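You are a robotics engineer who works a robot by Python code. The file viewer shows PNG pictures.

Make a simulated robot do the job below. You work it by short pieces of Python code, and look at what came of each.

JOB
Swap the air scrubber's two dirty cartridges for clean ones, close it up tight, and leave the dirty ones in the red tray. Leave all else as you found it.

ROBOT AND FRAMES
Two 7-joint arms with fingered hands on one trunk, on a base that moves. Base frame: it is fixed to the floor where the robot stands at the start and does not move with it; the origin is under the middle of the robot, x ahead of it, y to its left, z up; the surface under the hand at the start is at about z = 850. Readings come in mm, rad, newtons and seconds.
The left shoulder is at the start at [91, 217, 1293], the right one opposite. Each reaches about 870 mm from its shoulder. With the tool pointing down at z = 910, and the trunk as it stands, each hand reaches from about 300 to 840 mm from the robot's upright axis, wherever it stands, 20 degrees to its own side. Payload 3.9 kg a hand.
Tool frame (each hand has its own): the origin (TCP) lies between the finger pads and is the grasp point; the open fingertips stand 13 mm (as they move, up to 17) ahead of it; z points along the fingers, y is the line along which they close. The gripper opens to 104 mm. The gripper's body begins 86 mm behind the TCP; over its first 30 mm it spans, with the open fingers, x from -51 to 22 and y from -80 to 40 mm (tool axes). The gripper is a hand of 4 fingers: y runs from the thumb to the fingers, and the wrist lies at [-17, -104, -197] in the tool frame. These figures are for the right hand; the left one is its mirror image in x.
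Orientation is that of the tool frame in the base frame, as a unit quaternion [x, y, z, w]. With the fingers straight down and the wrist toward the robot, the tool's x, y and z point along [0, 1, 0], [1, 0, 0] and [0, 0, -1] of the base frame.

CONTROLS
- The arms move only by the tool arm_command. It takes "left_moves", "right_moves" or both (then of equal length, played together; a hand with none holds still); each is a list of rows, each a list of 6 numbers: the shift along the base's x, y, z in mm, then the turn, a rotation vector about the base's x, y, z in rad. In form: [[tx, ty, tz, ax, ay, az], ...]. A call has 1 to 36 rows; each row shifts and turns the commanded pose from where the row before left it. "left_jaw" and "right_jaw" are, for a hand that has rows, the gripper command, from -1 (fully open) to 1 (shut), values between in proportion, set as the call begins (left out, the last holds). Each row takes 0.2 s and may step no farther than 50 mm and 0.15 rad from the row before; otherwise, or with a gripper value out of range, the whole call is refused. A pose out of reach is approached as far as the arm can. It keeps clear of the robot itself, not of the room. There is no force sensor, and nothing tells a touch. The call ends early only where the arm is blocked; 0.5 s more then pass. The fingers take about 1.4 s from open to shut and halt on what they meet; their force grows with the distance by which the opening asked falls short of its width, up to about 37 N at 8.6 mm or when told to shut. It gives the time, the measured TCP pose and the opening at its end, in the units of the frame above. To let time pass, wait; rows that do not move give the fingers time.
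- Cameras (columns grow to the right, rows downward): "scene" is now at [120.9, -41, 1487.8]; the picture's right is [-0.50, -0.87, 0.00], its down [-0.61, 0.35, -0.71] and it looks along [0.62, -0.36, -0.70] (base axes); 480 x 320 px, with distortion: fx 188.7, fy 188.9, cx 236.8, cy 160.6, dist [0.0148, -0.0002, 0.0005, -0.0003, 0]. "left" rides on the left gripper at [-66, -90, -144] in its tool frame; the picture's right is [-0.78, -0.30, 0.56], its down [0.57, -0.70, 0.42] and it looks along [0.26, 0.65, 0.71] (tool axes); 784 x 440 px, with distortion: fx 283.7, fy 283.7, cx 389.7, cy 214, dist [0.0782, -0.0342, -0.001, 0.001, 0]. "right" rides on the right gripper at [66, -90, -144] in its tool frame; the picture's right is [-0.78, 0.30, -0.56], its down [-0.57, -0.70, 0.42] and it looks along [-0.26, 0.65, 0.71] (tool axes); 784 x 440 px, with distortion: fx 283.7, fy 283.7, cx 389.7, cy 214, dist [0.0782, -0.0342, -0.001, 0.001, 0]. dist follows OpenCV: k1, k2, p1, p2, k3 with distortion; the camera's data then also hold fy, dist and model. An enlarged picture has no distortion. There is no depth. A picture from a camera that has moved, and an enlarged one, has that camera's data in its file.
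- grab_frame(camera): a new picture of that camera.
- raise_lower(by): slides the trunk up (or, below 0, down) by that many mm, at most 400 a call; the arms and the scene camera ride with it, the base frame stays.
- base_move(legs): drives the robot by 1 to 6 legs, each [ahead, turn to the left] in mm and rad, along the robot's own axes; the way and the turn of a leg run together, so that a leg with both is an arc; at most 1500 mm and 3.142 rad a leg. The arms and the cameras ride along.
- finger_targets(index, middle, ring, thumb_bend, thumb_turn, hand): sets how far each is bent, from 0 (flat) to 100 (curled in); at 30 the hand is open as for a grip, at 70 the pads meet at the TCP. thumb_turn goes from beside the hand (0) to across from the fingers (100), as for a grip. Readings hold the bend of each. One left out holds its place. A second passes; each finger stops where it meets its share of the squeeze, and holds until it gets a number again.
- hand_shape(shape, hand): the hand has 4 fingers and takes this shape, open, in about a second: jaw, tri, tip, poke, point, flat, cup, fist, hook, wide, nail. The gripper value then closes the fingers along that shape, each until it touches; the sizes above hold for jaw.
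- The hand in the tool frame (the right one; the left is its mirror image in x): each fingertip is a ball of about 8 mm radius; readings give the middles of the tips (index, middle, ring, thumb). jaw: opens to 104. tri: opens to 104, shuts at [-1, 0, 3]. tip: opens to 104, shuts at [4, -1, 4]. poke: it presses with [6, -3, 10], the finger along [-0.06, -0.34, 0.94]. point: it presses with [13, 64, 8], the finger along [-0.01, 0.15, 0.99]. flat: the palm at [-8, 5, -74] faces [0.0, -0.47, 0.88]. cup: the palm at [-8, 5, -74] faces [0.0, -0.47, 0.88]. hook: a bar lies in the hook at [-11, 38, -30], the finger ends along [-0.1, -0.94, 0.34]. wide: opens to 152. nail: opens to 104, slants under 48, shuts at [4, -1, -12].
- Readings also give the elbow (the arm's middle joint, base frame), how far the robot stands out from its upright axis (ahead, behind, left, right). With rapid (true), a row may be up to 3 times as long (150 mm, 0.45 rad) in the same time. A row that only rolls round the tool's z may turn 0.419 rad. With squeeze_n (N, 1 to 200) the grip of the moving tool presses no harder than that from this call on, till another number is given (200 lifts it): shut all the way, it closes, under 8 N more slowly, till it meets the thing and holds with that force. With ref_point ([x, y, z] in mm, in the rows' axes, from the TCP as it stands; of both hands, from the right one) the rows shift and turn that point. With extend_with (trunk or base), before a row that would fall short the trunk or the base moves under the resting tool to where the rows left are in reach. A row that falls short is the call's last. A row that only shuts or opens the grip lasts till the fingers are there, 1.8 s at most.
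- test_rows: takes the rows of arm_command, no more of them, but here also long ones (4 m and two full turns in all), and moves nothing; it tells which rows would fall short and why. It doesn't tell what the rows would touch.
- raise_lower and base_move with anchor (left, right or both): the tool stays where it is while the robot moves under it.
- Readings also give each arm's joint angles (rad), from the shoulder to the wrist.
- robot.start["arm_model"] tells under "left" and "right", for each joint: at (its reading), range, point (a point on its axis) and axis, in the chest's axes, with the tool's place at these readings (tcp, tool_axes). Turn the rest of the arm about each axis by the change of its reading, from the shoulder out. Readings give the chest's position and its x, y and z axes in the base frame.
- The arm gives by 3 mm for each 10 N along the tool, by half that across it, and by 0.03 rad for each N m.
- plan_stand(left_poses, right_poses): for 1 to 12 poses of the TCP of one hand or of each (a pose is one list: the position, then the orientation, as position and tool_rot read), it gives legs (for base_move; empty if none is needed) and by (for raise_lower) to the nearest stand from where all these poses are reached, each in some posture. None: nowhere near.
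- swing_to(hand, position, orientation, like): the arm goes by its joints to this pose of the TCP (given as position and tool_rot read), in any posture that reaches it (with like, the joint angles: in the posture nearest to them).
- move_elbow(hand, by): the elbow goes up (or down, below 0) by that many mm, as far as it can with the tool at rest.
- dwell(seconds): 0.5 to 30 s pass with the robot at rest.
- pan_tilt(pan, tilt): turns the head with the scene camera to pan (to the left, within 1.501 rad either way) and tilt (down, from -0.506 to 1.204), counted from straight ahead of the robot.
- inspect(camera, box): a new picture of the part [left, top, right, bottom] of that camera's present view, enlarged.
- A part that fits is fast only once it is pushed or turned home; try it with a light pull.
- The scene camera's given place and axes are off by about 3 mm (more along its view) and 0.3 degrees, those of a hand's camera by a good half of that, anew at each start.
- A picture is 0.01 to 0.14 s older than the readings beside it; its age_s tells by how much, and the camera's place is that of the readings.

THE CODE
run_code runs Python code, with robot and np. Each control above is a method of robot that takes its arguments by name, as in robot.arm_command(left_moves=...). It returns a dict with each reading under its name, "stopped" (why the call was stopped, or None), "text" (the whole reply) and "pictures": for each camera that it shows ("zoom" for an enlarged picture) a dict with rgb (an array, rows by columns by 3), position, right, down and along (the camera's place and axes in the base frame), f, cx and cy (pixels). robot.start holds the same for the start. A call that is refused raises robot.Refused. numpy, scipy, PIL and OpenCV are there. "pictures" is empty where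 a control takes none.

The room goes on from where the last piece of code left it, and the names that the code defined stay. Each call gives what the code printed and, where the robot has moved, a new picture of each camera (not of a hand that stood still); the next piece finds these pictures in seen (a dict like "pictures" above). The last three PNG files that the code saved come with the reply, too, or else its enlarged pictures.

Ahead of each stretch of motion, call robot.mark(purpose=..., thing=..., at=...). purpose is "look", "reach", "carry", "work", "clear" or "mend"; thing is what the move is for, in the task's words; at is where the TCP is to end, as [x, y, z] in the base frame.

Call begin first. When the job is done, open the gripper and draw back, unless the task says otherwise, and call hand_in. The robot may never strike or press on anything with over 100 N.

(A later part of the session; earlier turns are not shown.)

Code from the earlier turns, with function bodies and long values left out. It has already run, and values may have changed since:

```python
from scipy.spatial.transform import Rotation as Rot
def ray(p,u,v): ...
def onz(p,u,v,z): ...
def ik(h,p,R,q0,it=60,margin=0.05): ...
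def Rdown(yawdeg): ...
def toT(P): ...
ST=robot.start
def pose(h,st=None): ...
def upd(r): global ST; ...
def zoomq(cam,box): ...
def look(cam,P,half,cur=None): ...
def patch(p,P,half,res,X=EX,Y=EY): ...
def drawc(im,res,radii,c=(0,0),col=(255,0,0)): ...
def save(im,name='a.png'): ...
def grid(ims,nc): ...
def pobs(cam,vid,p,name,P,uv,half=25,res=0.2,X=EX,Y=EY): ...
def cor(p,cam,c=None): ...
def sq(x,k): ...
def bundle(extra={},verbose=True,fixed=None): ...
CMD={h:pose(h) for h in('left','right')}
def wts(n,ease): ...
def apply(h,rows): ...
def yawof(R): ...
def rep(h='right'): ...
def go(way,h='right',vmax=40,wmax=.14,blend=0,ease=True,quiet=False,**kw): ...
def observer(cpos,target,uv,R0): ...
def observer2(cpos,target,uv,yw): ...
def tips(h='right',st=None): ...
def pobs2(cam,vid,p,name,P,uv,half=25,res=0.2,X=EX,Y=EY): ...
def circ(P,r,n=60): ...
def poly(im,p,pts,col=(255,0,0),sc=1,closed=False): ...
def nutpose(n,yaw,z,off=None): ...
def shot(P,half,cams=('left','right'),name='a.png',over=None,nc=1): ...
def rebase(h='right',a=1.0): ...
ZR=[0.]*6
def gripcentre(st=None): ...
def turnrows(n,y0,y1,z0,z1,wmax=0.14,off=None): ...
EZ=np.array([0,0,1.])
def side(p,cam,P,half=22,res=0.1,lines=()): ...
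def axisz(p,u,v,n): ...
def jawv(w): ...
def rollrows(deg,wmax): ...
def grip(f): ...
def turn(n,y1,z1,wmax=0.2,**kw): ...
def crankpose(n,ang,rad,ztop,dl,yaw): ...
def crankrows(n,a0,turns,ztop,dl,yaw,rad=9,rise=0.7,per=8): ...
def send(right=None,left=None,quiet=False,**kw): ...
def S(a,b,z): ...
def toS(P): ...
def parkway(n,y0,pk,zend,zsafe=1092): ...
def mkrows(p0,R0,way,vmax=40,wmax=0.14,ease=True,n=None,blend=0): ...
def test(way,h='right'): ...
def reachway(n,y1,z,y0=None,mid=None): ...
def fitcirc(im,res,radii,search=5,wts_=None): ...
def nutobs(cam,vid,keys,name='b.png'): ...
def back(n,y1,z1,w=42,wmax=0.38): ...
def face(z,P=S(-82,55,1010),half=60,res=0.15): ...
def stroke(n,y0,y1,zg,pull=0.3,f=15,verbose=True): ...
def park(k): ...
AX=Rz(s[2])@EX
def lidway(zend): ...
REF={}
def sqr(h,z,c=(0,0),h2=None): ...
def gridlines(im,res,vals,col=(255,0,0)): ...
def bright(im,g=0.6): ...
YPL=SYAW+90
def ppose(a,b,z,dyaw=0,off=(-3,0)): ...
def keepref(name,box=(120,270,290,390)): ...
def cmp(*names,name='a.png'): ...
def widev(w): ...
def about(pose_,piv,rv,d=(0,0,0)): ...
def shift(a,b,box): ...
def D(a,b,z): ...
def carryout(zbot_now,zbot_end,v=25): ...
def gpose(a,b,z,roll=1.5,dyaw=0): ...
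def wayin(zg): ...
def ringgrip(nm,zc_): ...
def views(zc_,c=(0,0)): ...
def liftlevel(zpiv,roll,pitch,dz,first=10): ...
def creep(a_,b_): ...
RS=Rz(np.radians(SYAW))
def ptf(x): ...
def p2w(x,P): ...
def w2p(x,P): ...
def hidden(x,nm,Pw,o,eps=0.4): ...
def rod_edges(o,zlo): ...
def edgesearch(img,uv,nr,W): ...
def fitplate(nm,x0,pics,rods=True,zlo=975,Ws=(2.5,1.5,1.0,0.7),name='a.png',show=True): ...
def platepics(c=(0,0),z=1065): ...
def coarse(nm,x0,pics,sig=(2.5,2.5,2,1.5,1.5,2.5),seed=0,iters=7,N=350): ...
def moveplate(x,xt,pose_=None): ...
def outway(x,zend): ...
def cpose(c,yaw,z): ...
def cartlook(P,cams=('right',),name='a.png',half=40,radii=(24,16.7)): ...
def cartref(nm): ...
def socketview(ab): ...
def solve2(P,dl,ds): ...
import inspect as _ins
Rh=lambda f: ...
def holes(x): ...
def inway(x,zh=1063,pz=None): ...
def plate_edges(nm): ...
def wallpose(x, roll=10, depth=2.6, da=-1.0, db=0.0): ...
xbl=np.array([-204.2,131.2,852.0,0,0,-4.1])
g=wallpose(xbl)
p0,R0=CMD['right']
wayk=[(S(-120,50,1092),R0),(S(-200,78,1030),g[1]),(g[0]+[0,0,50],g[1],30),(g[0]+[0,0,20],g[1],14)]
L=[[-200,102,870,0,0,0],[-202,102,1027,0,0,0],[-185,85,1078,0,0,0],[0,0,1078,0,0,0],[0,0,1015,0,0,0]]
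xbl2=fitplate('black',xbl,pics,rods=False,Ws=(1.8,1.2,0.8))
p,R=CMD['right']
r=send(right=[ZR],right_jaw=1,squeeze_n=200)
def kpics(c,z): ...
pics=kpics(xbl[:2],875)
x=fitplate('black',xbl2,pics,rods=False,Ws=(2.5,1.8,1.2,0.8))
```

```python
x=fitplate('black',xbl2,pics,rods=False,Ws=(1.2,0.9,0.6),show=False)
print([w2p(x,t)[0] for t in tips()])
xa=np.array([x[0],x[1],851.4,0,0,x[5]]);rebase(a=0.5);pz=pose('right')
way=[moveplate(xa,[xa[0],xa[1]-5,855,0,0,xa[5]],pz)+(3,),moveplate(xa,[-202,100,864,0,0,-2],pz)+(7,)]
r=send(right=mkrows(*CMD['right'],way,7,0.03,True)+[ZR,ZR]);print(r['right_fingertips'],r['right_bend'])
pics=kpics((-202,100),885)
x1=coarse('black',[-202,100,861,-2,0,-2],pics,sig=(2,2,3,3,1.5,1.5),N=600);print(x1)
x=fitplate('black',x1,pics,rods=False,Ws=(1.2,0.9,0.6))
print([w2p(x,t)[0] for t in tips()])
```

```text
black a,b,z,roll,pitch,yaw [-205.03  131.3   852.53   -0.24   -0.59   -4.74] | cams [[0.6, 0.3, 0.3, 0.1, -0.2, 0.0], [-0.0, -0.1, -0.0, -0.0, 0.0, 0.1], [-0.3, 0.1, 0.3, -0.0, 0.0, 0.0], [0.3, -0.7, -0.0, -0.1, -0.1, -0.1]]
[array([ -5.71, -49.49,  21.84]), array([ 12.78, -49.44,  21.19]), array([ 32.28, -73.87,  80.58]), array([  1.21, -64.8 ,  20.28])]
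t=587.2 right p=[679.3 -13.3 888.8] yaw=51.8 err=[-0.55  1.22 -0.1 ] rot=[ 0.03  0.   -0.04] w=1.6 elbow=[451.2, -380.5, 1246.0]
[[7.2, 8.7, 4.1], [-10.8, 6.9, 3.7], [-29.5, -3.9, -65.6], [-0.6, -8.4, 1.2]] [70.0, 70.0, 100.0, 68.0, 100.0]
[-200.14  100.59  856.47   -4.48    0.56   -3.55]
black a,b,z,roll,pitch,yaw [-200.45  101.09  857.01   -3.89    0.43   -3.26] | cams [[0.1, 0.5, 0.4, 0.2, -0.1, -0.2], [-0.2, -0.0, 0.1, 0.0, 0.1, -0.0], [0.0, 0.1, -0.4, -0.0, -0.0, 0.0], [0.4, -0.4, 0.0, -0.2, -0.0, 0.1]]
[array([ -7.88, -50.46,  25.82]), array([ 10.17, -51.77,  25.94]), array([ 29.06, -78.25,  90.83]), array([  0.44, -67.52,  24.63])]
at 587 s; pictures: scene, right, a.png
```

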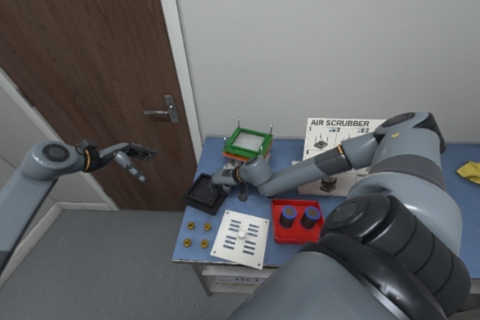

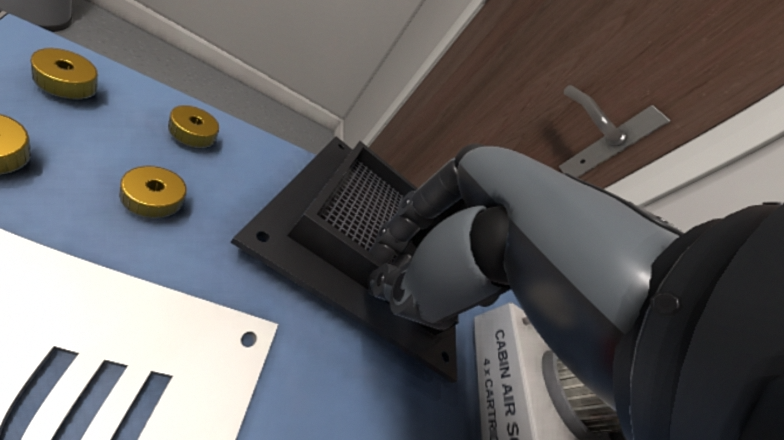

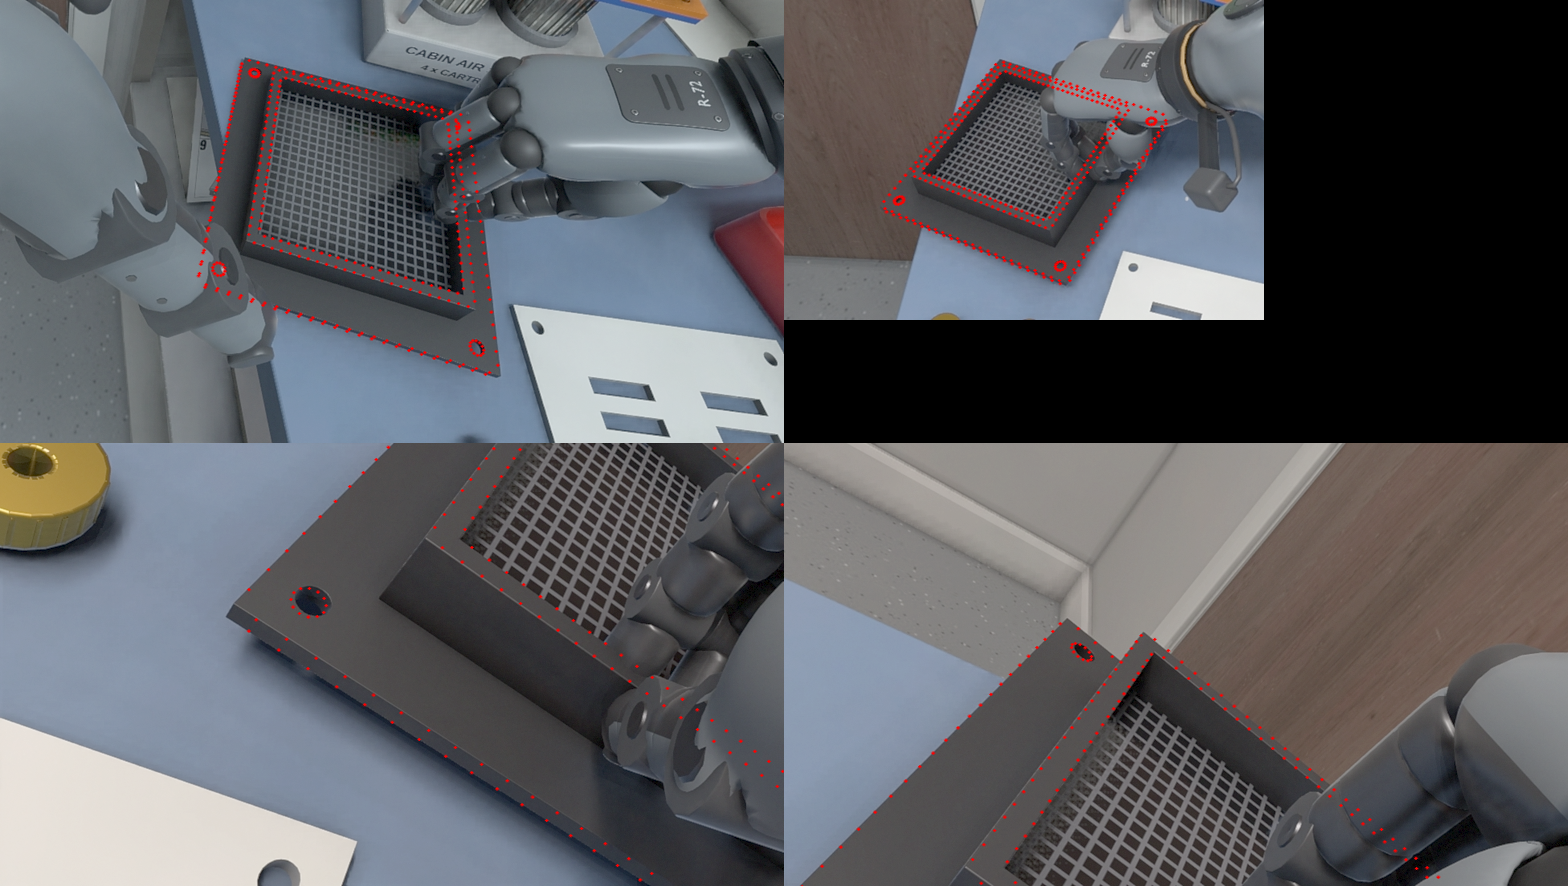

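```python
def kref(name):
    cur=robot.grab_frame(camera='right')['pictures']['right']
    REF[name]=dict(pose=pose('right'),cmd=CMD['right'],tips=ST['right_fingertips'],full=cur,zoom=zoomq('right',[215,180,395,330]),zoom2=zoomq('right',[290,105,410,185]))
kref('p1')
p,R=CMD['right'];w=about((p,R),p,np.radians(5.5)*AX+np.radians(1.5)*EZ,(0,0,9))
r=send(right=mkrows(p,R,[w],3,0.03,True)+[ZR,ZR]);print(r['right_fingertips'],r['right_bend'])
kref('p2');cmp('p1','p2',name='b.png')
pics=kpics((-202,100),895)
x1=coarse('black',[-201,100,872,-1,0,-1.5],pics,sig=(2,2,3,3,1.5,1.5),N=600);print(x1)
x=fitplate('black',x1,pics,rods=False,Ws=(1.2,0.9,0.6))
print([w2p(x,t)[0] for t in tips()])
```

```text
t=588.9 right p=[680.5 -15.4 899. ] yaw=53.2 err=[ 0.65 -0.88  1.1 ] rot=[ 0.21  0.12 -0.11] w=1.4 elbow=[426.6, -397.9, 1226.0]
[[7.2, 8.7, 4.1], [-10.8, 8.2, 3.8], [-29.5, -3.9, -65.6], [-0.6, -8.4, 1.2]] [70.0, 70.0, 100.0, 68.0, 100.0]
[-199.7   100.86  866.17   -5.26    0.41   -2.23]
black a,b,z,roll,pitch,yaw [-199.74  101.26  866.43   -5.      0.14   -2.24] | cams [[0.3, 0.4, 0.1, 0.1, -0.0, -0.1], [-0.2, -0.1, 0.0, -0.0, 0.1, 0.0], [0.4, -0.0, -0.4, -0.0, -0.0, 0.0], [-0.1, -0.2, 0.4, -0.0, -0.1, 0.0]]
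[array([ -7.32, -52.  ,  26.53]), array([ 10.69, -51.91,  26.66]), array([ 30.62, -86.82,  87.45]), array([  1.11, -68.73,  23.27])]
at 589 s; pictures: scene, right, b.png, a.png
```

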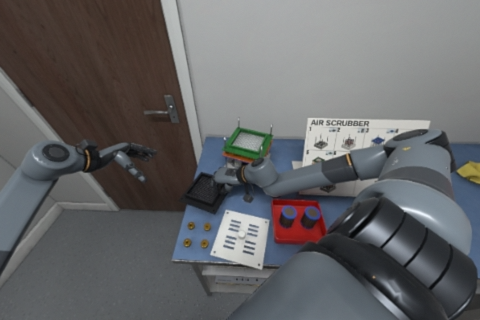

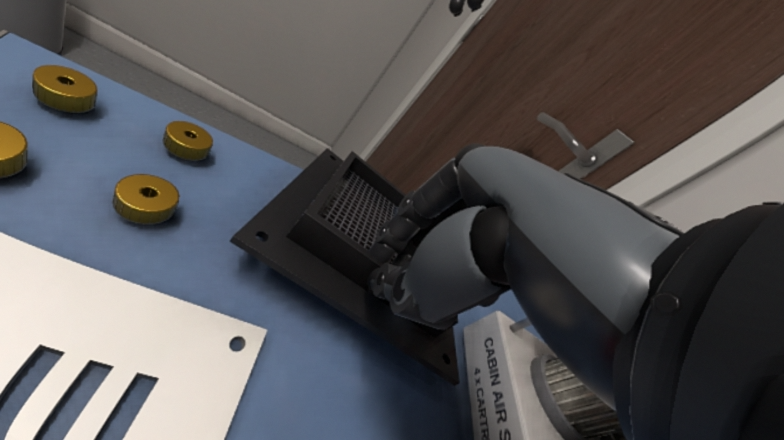

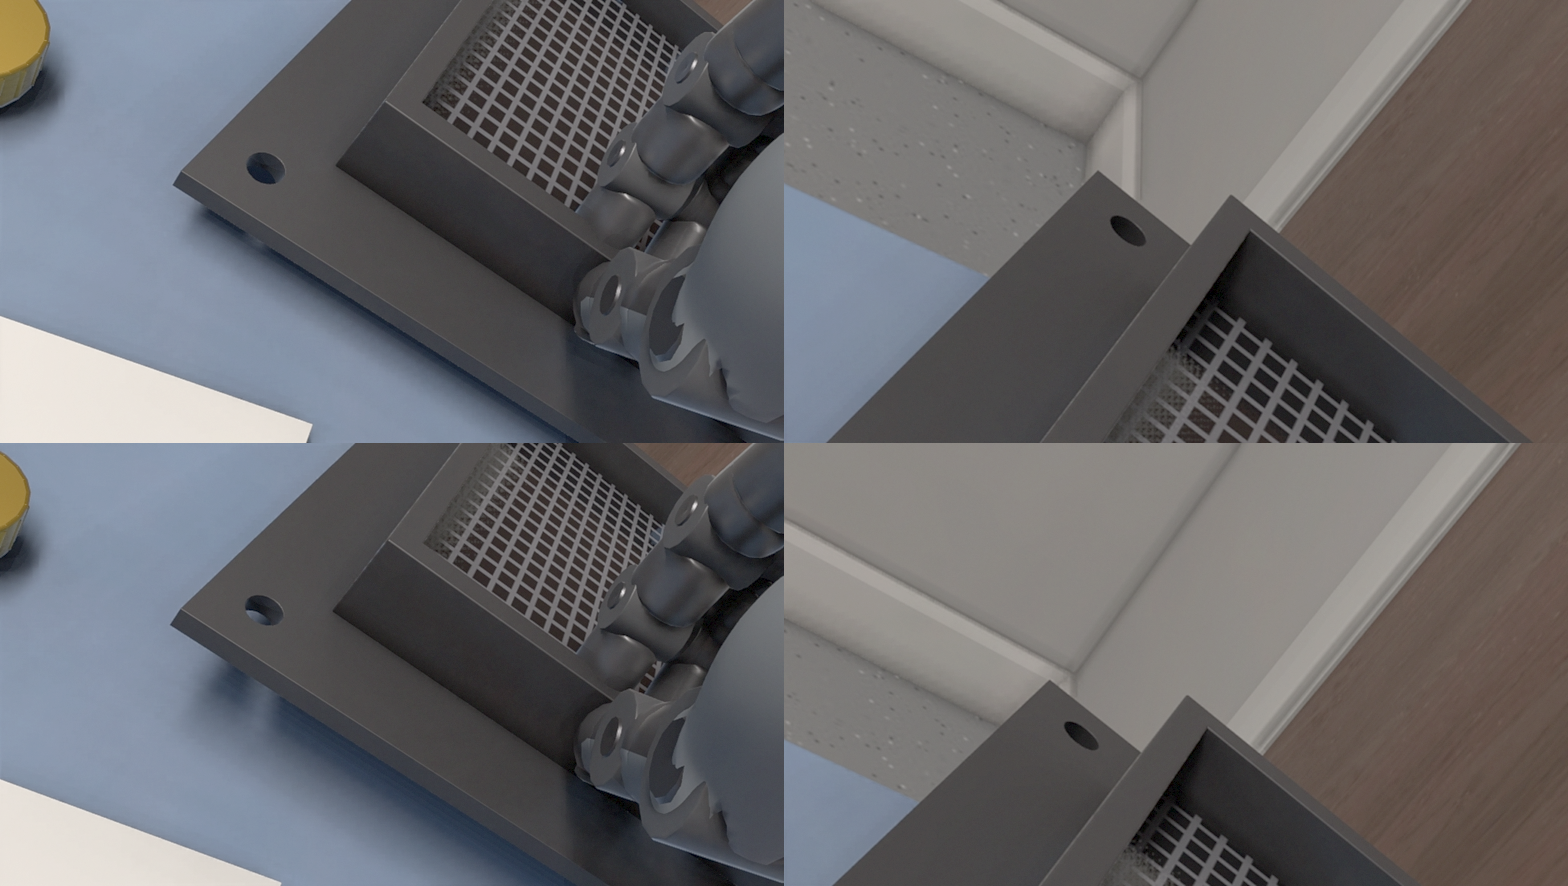

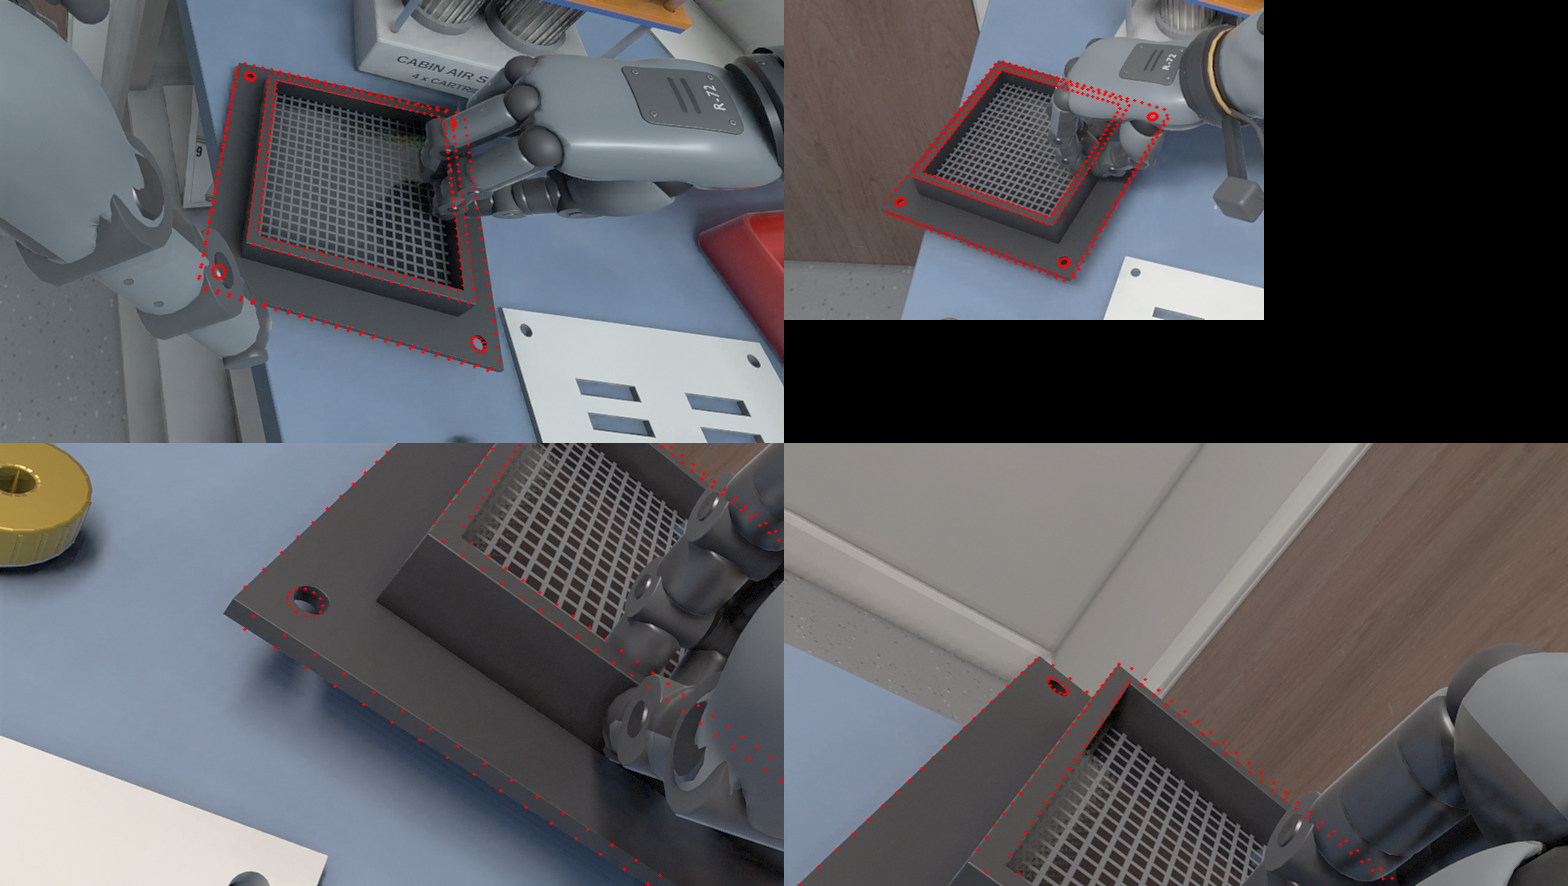

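```python
p,R=CMD['right'];w=about((p,R),p,np.radians(5.0)*AX+np.radians(1.8)*EZ,(0,0,3))
r=send(right=mkrows(p,R,[w],3,0.02,True)+[ZR,ZR]);print(r['right_fingertips'],r['right_bend'])
kref('p3');cmp('p2','p3',name='b.png')
def kcreep(a_,b_): print(a_,b_,'near',shift(REF[a_]['zoom']['rgb'],REF[b_]['zoom']['rgb'],(330,80,500,190)),'far',shift(REF[a_]['zoom2']['rgb'],REF[b_]['zoom2']['rgb'],(395,270,470,340)))
kcreep('p2','p3')
pics=kpics((-202,100),895)
x1=coarse('black',[-201,100,874,-1,0,-0.5],pics,sig=(2,2,3,3,1.5,1.5),N=600);print(x1)
x=fitplate('black',x1,pics,rods=False,Ws=(1.2,0.9,0.6))
print([w2p(x,t)[0] for t in tips()])
```

```text
t=590.8 right p=[679.  -16.7 900.3] yaw=55.3 err=[-0.85 -2.18 -0.6 ] rot=[-0.05  0.35  0.2 ] w=1.4 elbow=[397.5, -404.9, 1192.0]
[[7.2, 8.7, 4.1], [-10.3, 7.3, 3.6], [-29.5, -3.9, -65.6], [-0.6, -8.4, 1.2]] [70.0, 70.0, 100.0, 68.0, 100.0]
p2 p3 near (np.int64(3), np.int64(-1), 0.87) far (np.int64(12), np.int64(9), 0.99)
[-202.64  101.8   870.6    -1.05    2.32   -1.3 ]
black a,b,z,roll,pitch,yaw [-203.13  102.    871.28   -0.58    1.88   -1.36] | cams [[0.3, 0.1, 0.4, -0.1, -0.0, -0.1], [-0.3, -0.2, 0.3, 0.1, 0.0, -0.0], [-0.2, -0.1, -0.5, -0.1, -0.0, 0.0], [0.0, -0.4, 0.0, -0.2, 0.0, 0.1]]
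[array([ -6.32, -52.46,  27.41]), array([ 11.23, -52.93,  27.96]), array([ 30.42, -86.76,  89.36]), array([  2.56, -68.99,  24.35])]
at 591 s; pictures: scene, right, b.png, a.png
```

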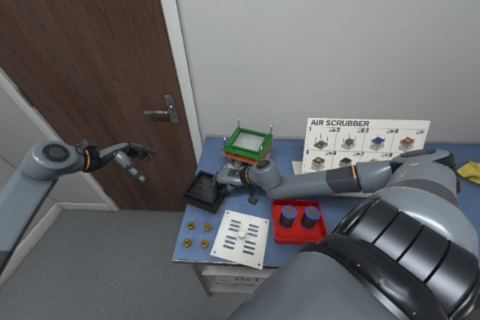

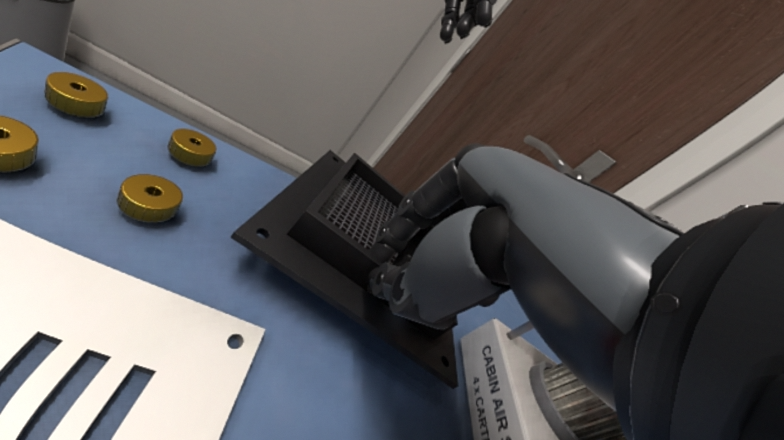

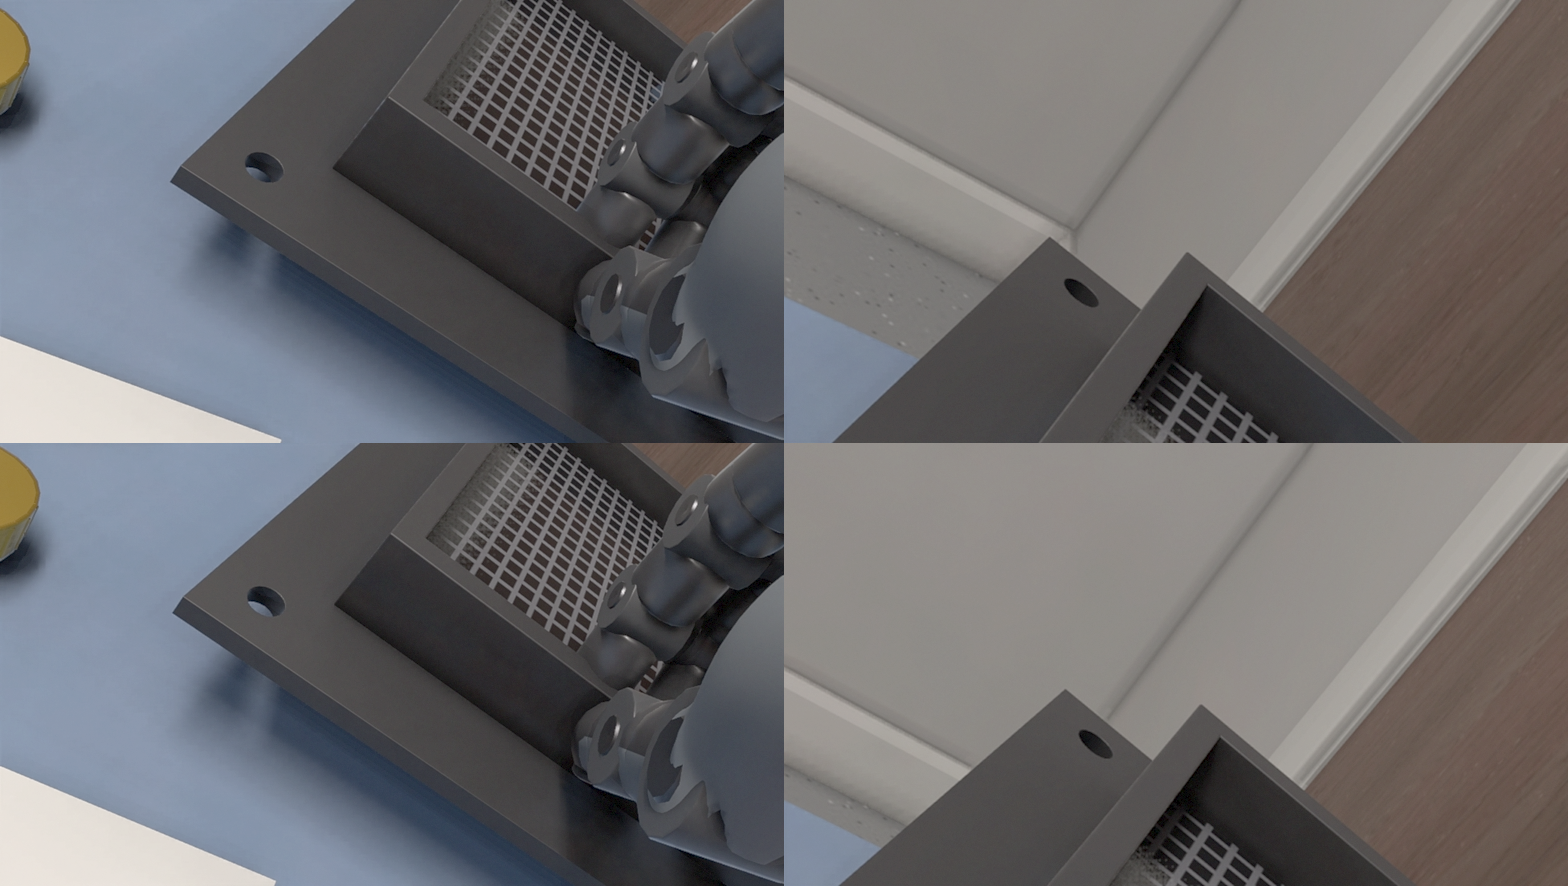

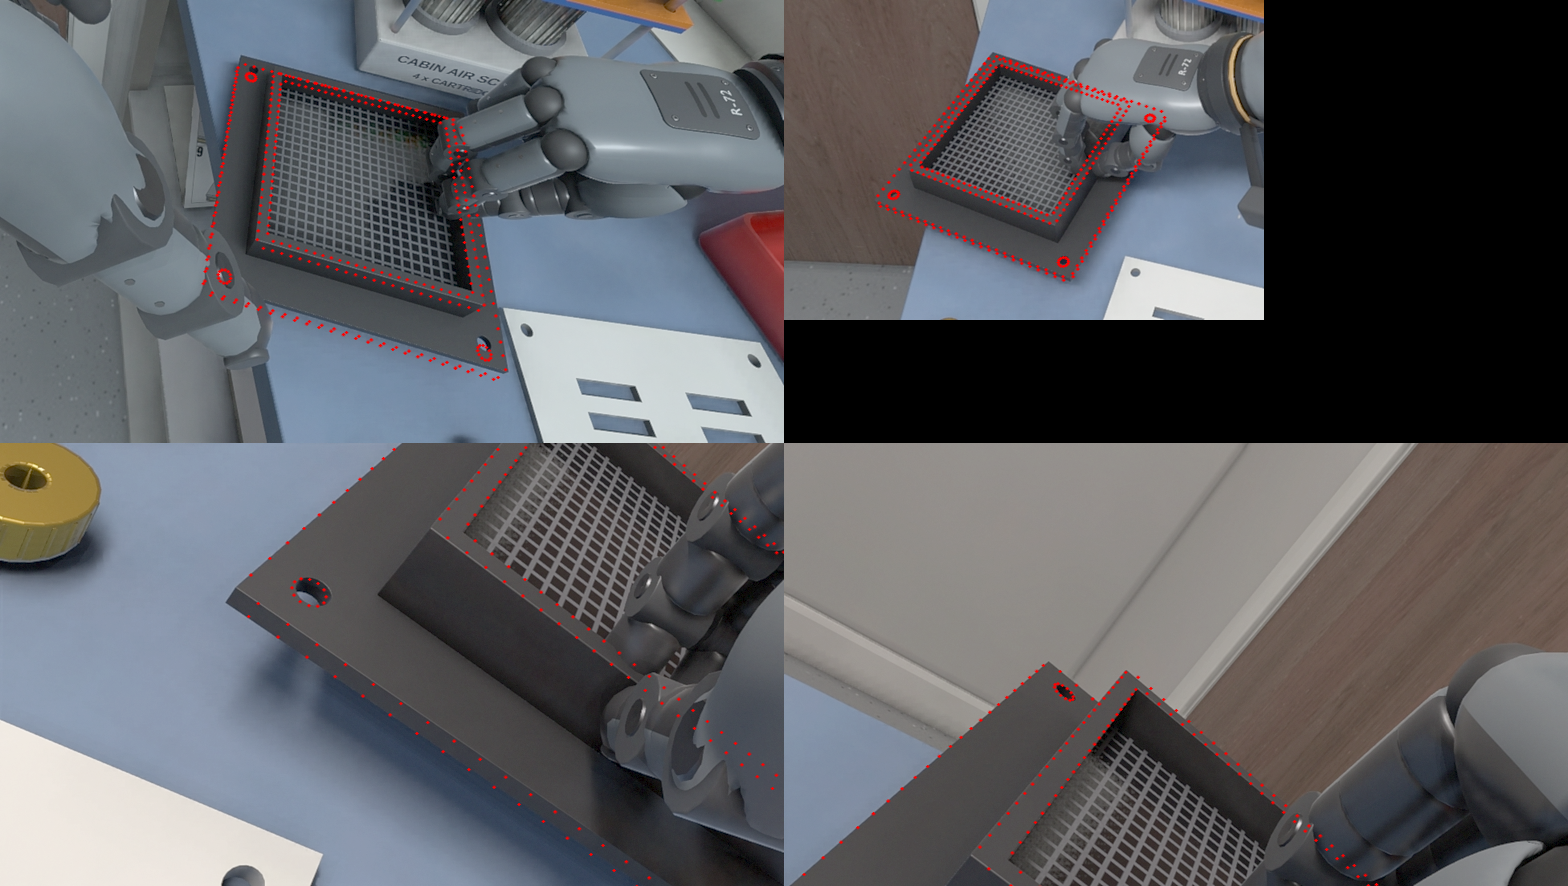

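```python
x1=coarse('black',[-200,100,874,-1,0,-1],pics[:2],sig=(2,2,2,2,1.5,1.5),N=700);print(x1)
xls=fitplate('black',x1,pics[:2],rods=False,Ws=(1.2,0.9,0.6),name='b.png')
print([w2p(xls,t)[0] for t in tips()])
p3=zoomq('right',[370,290,480,400]);p3['cam']='right'
xr=fitplate('black',xls,pics[2:]+[p3],rods=False,Ws=(1.8,1.2,0.9,0.6),name='c.png')
print([w2p(xr,t)[0] for t in tips()])
x=fitplate('black',xls,pics+[p3],rods=False,Ws=(1.2,0.9,0.6))
print([w2p(x,t)[0] for t in tips()])
```

```text
[-199.83  101.62  872.62   -1.55   -0.15   -1.48]
black a,b,z,roll,pitch,yaw [-200.4   102.02  873.57   -0.78    0.19   -1.34] | cams [[0.1, 0.2, 0.0, 0.0, -0.0, -0.1], [-0.1, -0.2, 0.0, -0.1, 0.0, 0.1]]
[array([ -8.24, -52.58,  25.14]), array([  9.32, -53.06,  25.16]), array([ 30.31, -87.06,  85.87]), array([  0.54, -69.11,  21.77])]
black a,b,z,roll,pitch,yaw [-202.55   98.26  874.8    -1.78    0.83   -1.44] | cams [[-0.3, -0.2, 0.2, -0.0, 0.0, -0.0], [-0.3, 0.0, -0.1, 0.0, 0.1, -0.1], [0.6, 0.2, -0.1, 0.0, -0.1, 0.1]]
[array([ -6.34, -49.19,  23.03]), array([ 11.21, -49.64,  23.24]), array([ 31.61, -84.69,  83.55]), array([  2.5 , -65.64,  19.46])]
black a,b,z,roll,pitch,yaw [-200.32  100.7   873.74   -0.88    0.2    -1.4 ] | cams [[0.6, 0.2, 0.1, 0.0, -0.1, -0.1], [-0.0, -0.1, -0.0, -0.1, -0.0, 0.1], [0.2, 0.0, 0.1, -0.0, -0.0, 0.1], [-0.0, -0.0, 0.1, 0.0, -0.0, -0.0], [-0.1, -0.3, 0.3, -0.1, 0.0, -0.0]]
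[array([ -8.29, -51.32,  24.89]), array([  9.26, -51.77,  24.92]), array([ 30.28, -85.87,  85.57]), array([  0.5 , -67.83,  21.5 ])]
at 591 s; pictures: b.png, c.png, a.png
```

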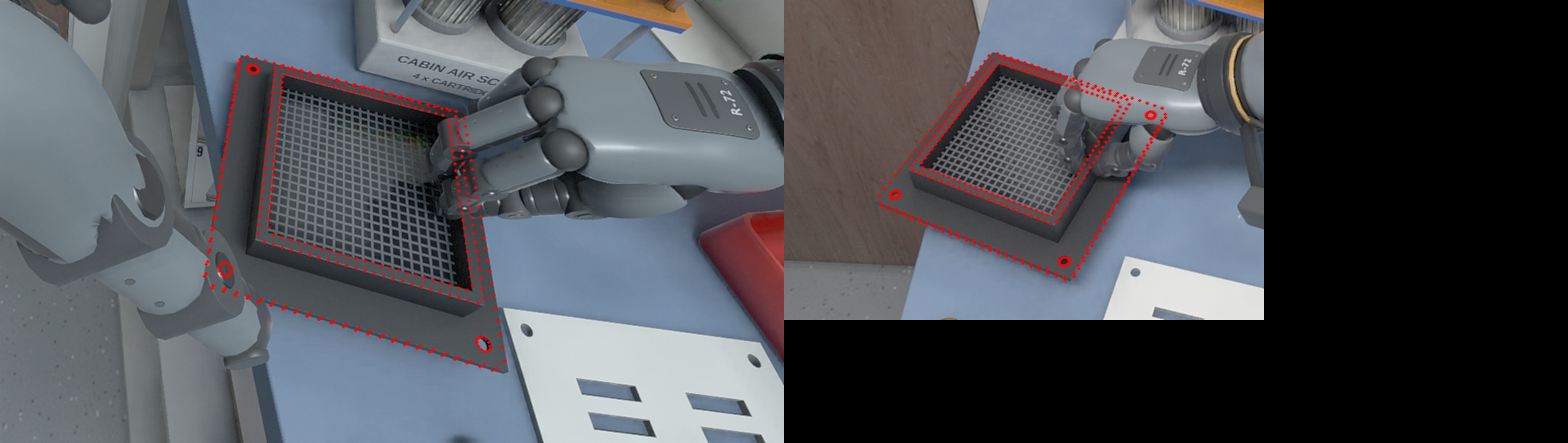

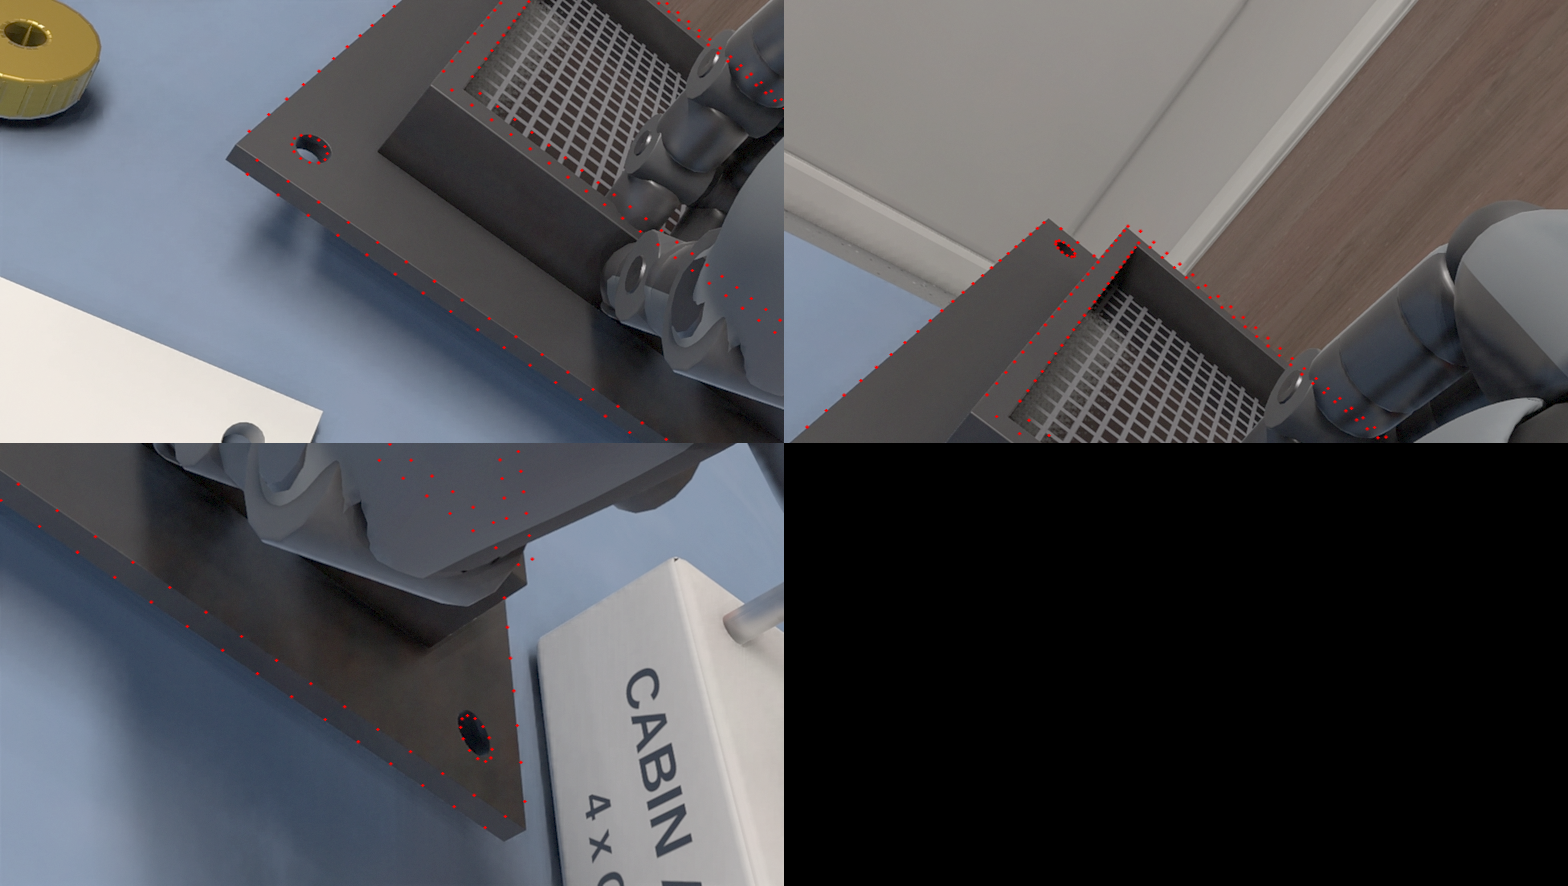

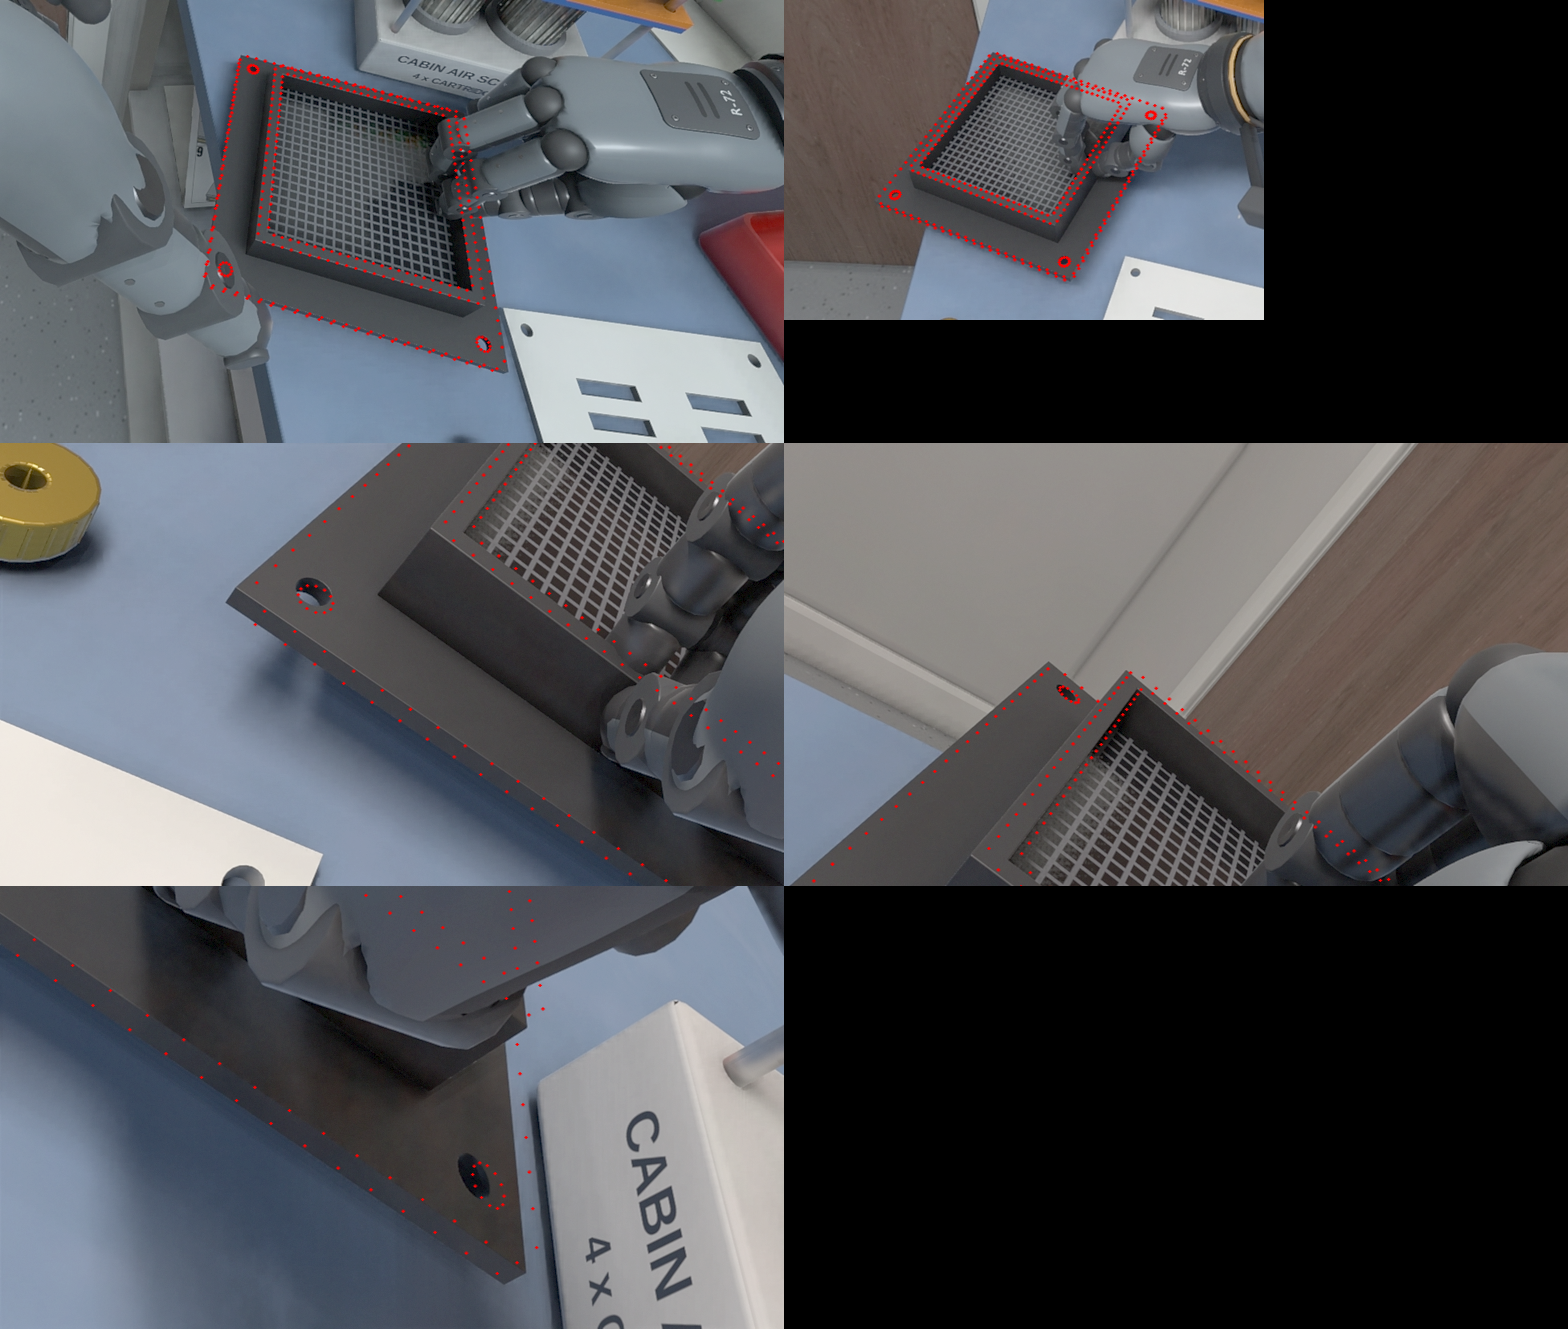

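```python
x=xls.copy();pz=pose('right')
sc=cor(robot.grab_frame(camera='scene')['pictures']['scene'],'scene')
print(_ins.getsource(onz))
for uv in((306.5,119.5),(430,121)):
    o,d=ray(sc,*uv);P=o+d*(1110-o[2])/d[2];print('board top',P,toT(P),toS(P))
for zb in (1078,1015.5):
    p,R=moveplate(x,[0,0,zb,0,0,0],pz)
    for nm,v in(('tcp',[0,0,0]),('wrist',[-17,-104,-197]),('cam',[66,-90,-144]),('body',[-20,-80,-90])):
        P=p+R@np.array(v,float);print(zb,nm,P.round(0),toT(P).round(0),toS(P).round(0))
way=[moveplate(x,[-201,100,900,0,0,-0.8],pz)+(8,),moveplate(x,[-202,92,1027,0,0,0],pz)+(18,),moveplate(x,[-188,78,1080,0,0,0],pz)+(18,),moveplate(x,[0,0,1080,0,0,0],pz)+(18,),moveplate(x,[0,0,1068,0,0,0],pz)+(6,)]
print(test(way+[moveplate(x,[0,0,1014,0,0,0],pz)]))
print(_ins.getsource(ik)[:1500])
```

```text
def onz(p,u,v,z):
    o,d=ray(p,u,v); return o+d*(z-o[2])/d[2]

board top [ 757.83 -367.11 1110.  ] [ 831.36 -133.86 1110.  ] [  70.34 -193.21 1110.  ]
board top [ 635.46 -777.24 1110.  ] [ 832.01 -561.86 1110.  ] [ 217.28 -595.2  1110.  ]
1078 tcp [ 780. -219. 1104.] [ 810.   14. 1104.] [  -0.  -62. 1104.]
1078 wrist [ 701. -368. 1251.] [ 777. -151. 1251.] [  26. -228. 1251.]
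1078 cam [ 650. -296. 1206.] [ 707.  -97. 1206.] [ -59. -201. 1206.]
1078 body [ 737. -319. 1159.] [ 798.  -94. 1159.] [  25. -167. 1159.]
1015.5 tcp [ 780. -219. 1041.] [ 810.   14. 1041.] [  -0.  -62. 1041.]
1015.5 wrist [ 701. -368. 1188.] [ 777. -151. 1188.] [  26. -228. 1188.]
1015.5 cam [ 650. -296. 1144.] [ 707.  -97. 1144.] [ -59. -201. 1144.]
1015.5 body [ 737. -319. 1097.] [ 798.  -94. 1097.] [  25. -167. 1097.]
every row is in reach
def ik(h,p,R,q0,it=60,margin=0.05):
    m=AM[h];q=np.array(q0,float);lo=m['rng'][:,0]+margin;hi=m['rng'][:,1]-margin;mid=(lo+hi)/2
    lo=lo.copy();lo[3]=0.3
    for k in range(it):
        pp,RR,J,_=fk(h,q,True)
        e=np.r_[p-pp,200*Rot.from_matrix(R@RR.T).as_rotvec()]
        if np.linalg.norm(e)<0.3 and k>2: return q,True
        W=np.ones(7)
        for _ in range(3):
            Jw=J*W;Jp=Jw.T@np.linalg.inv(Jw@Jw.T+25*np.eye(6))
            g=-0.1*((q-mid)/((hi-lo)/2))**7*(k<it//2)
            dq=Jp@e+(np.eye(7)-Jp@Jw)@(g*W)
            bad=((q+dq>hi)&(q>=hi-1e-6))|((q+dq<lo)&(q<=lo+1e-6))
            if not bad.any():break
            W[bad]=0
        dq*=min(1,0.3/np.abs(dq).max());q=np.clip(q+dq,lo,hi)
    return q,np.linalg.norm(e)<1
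at 591 s; pictures: scene
```

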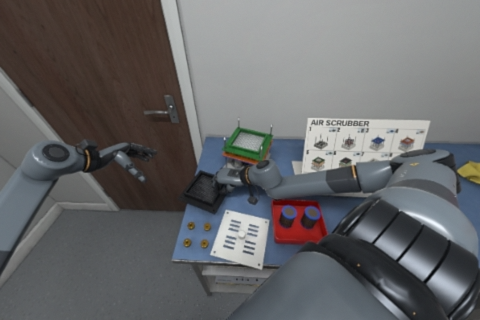

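```python
robot.mark(purpose='carry',thing='black filter frame',at=[780,-219,1041])
rebase(a=0.5)
r=send(right=mkrows(*CMD['right'],way,18,0.03,True,blend=0.8)+[ZR]);print(r['right_fingertips'],r['right_bend'])
kref('p4');kcreep('p3','p4');cmp('p3','p4',name='c.png')
def kpics(c,z):
    ps=[look('left',S(c[0],c[1],z-15),95),look('scene',S(c[0],c[1],z-15),95)]
    for box in([190,180,390,340],[280,100,460,240],[370,290,500,420]):
        p=zoomq('right',box);p['cam']='right';ps.append(p)
    return ps
pics=kpics((0,0),1078)
x1=coarse('black',[0,0,1067,0,0,0],pics[:2],sig=(2.5,2.5,2.5,2,1.5,1.5),N=700);print(x1)
xls=fitplate('black',x1,pics[:2],rods=True,zlo=1010,Ws=(1.2,0.9,0.6),name='b.png');print(holes(xls))
save(grid([bright(p['rgb']) for p in pics[2:]],2))
```

```text
t=597.1 right p=[ 778.3 -219.2 1094.8] yaw=56.5 err=[-1.29  0.17  0.92] rot=[-0.19 -0.18 -0.28] w=1.4 elbow=[362.7, -430.5, 1283.7]
[[7.2, 8.7, 4.1], [-10.3, 7.3, 3.6], [-29.5, -3.9, -65.6], [-0.6, -8.4, 1.2]] [70.0, 70.0, 100.0, 68.0, 100.0]
p3 p4 near (np.int64(1), np.int64(2), 0.89) far (np.int64(3), np.int64(7), 0.89)
[   0.53   -1.43 1065.72   -0.87    0.8    -1.05]
black a,b,z,roll,pitch,yaw [   1.12   -1.82 1065.69   -0.71    0.66   -0.91] | cams [[0.2, 0.4, -0.4, -0.1, -0.0, -0.1], [-0.1, -0.3, 0.4, -0.0, -0.1, -0.0]]
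{'FL': [2.27, -0.69, 1065.61], 'FR': [0.01, -0.66, 1067.41], 'BL': [2.24, -2.97, 1063.97], 'BR': [-0.02, -2.94, 1065.77]}
at 597 s; pictures: scene, right, c.png, b.png, a.png
```

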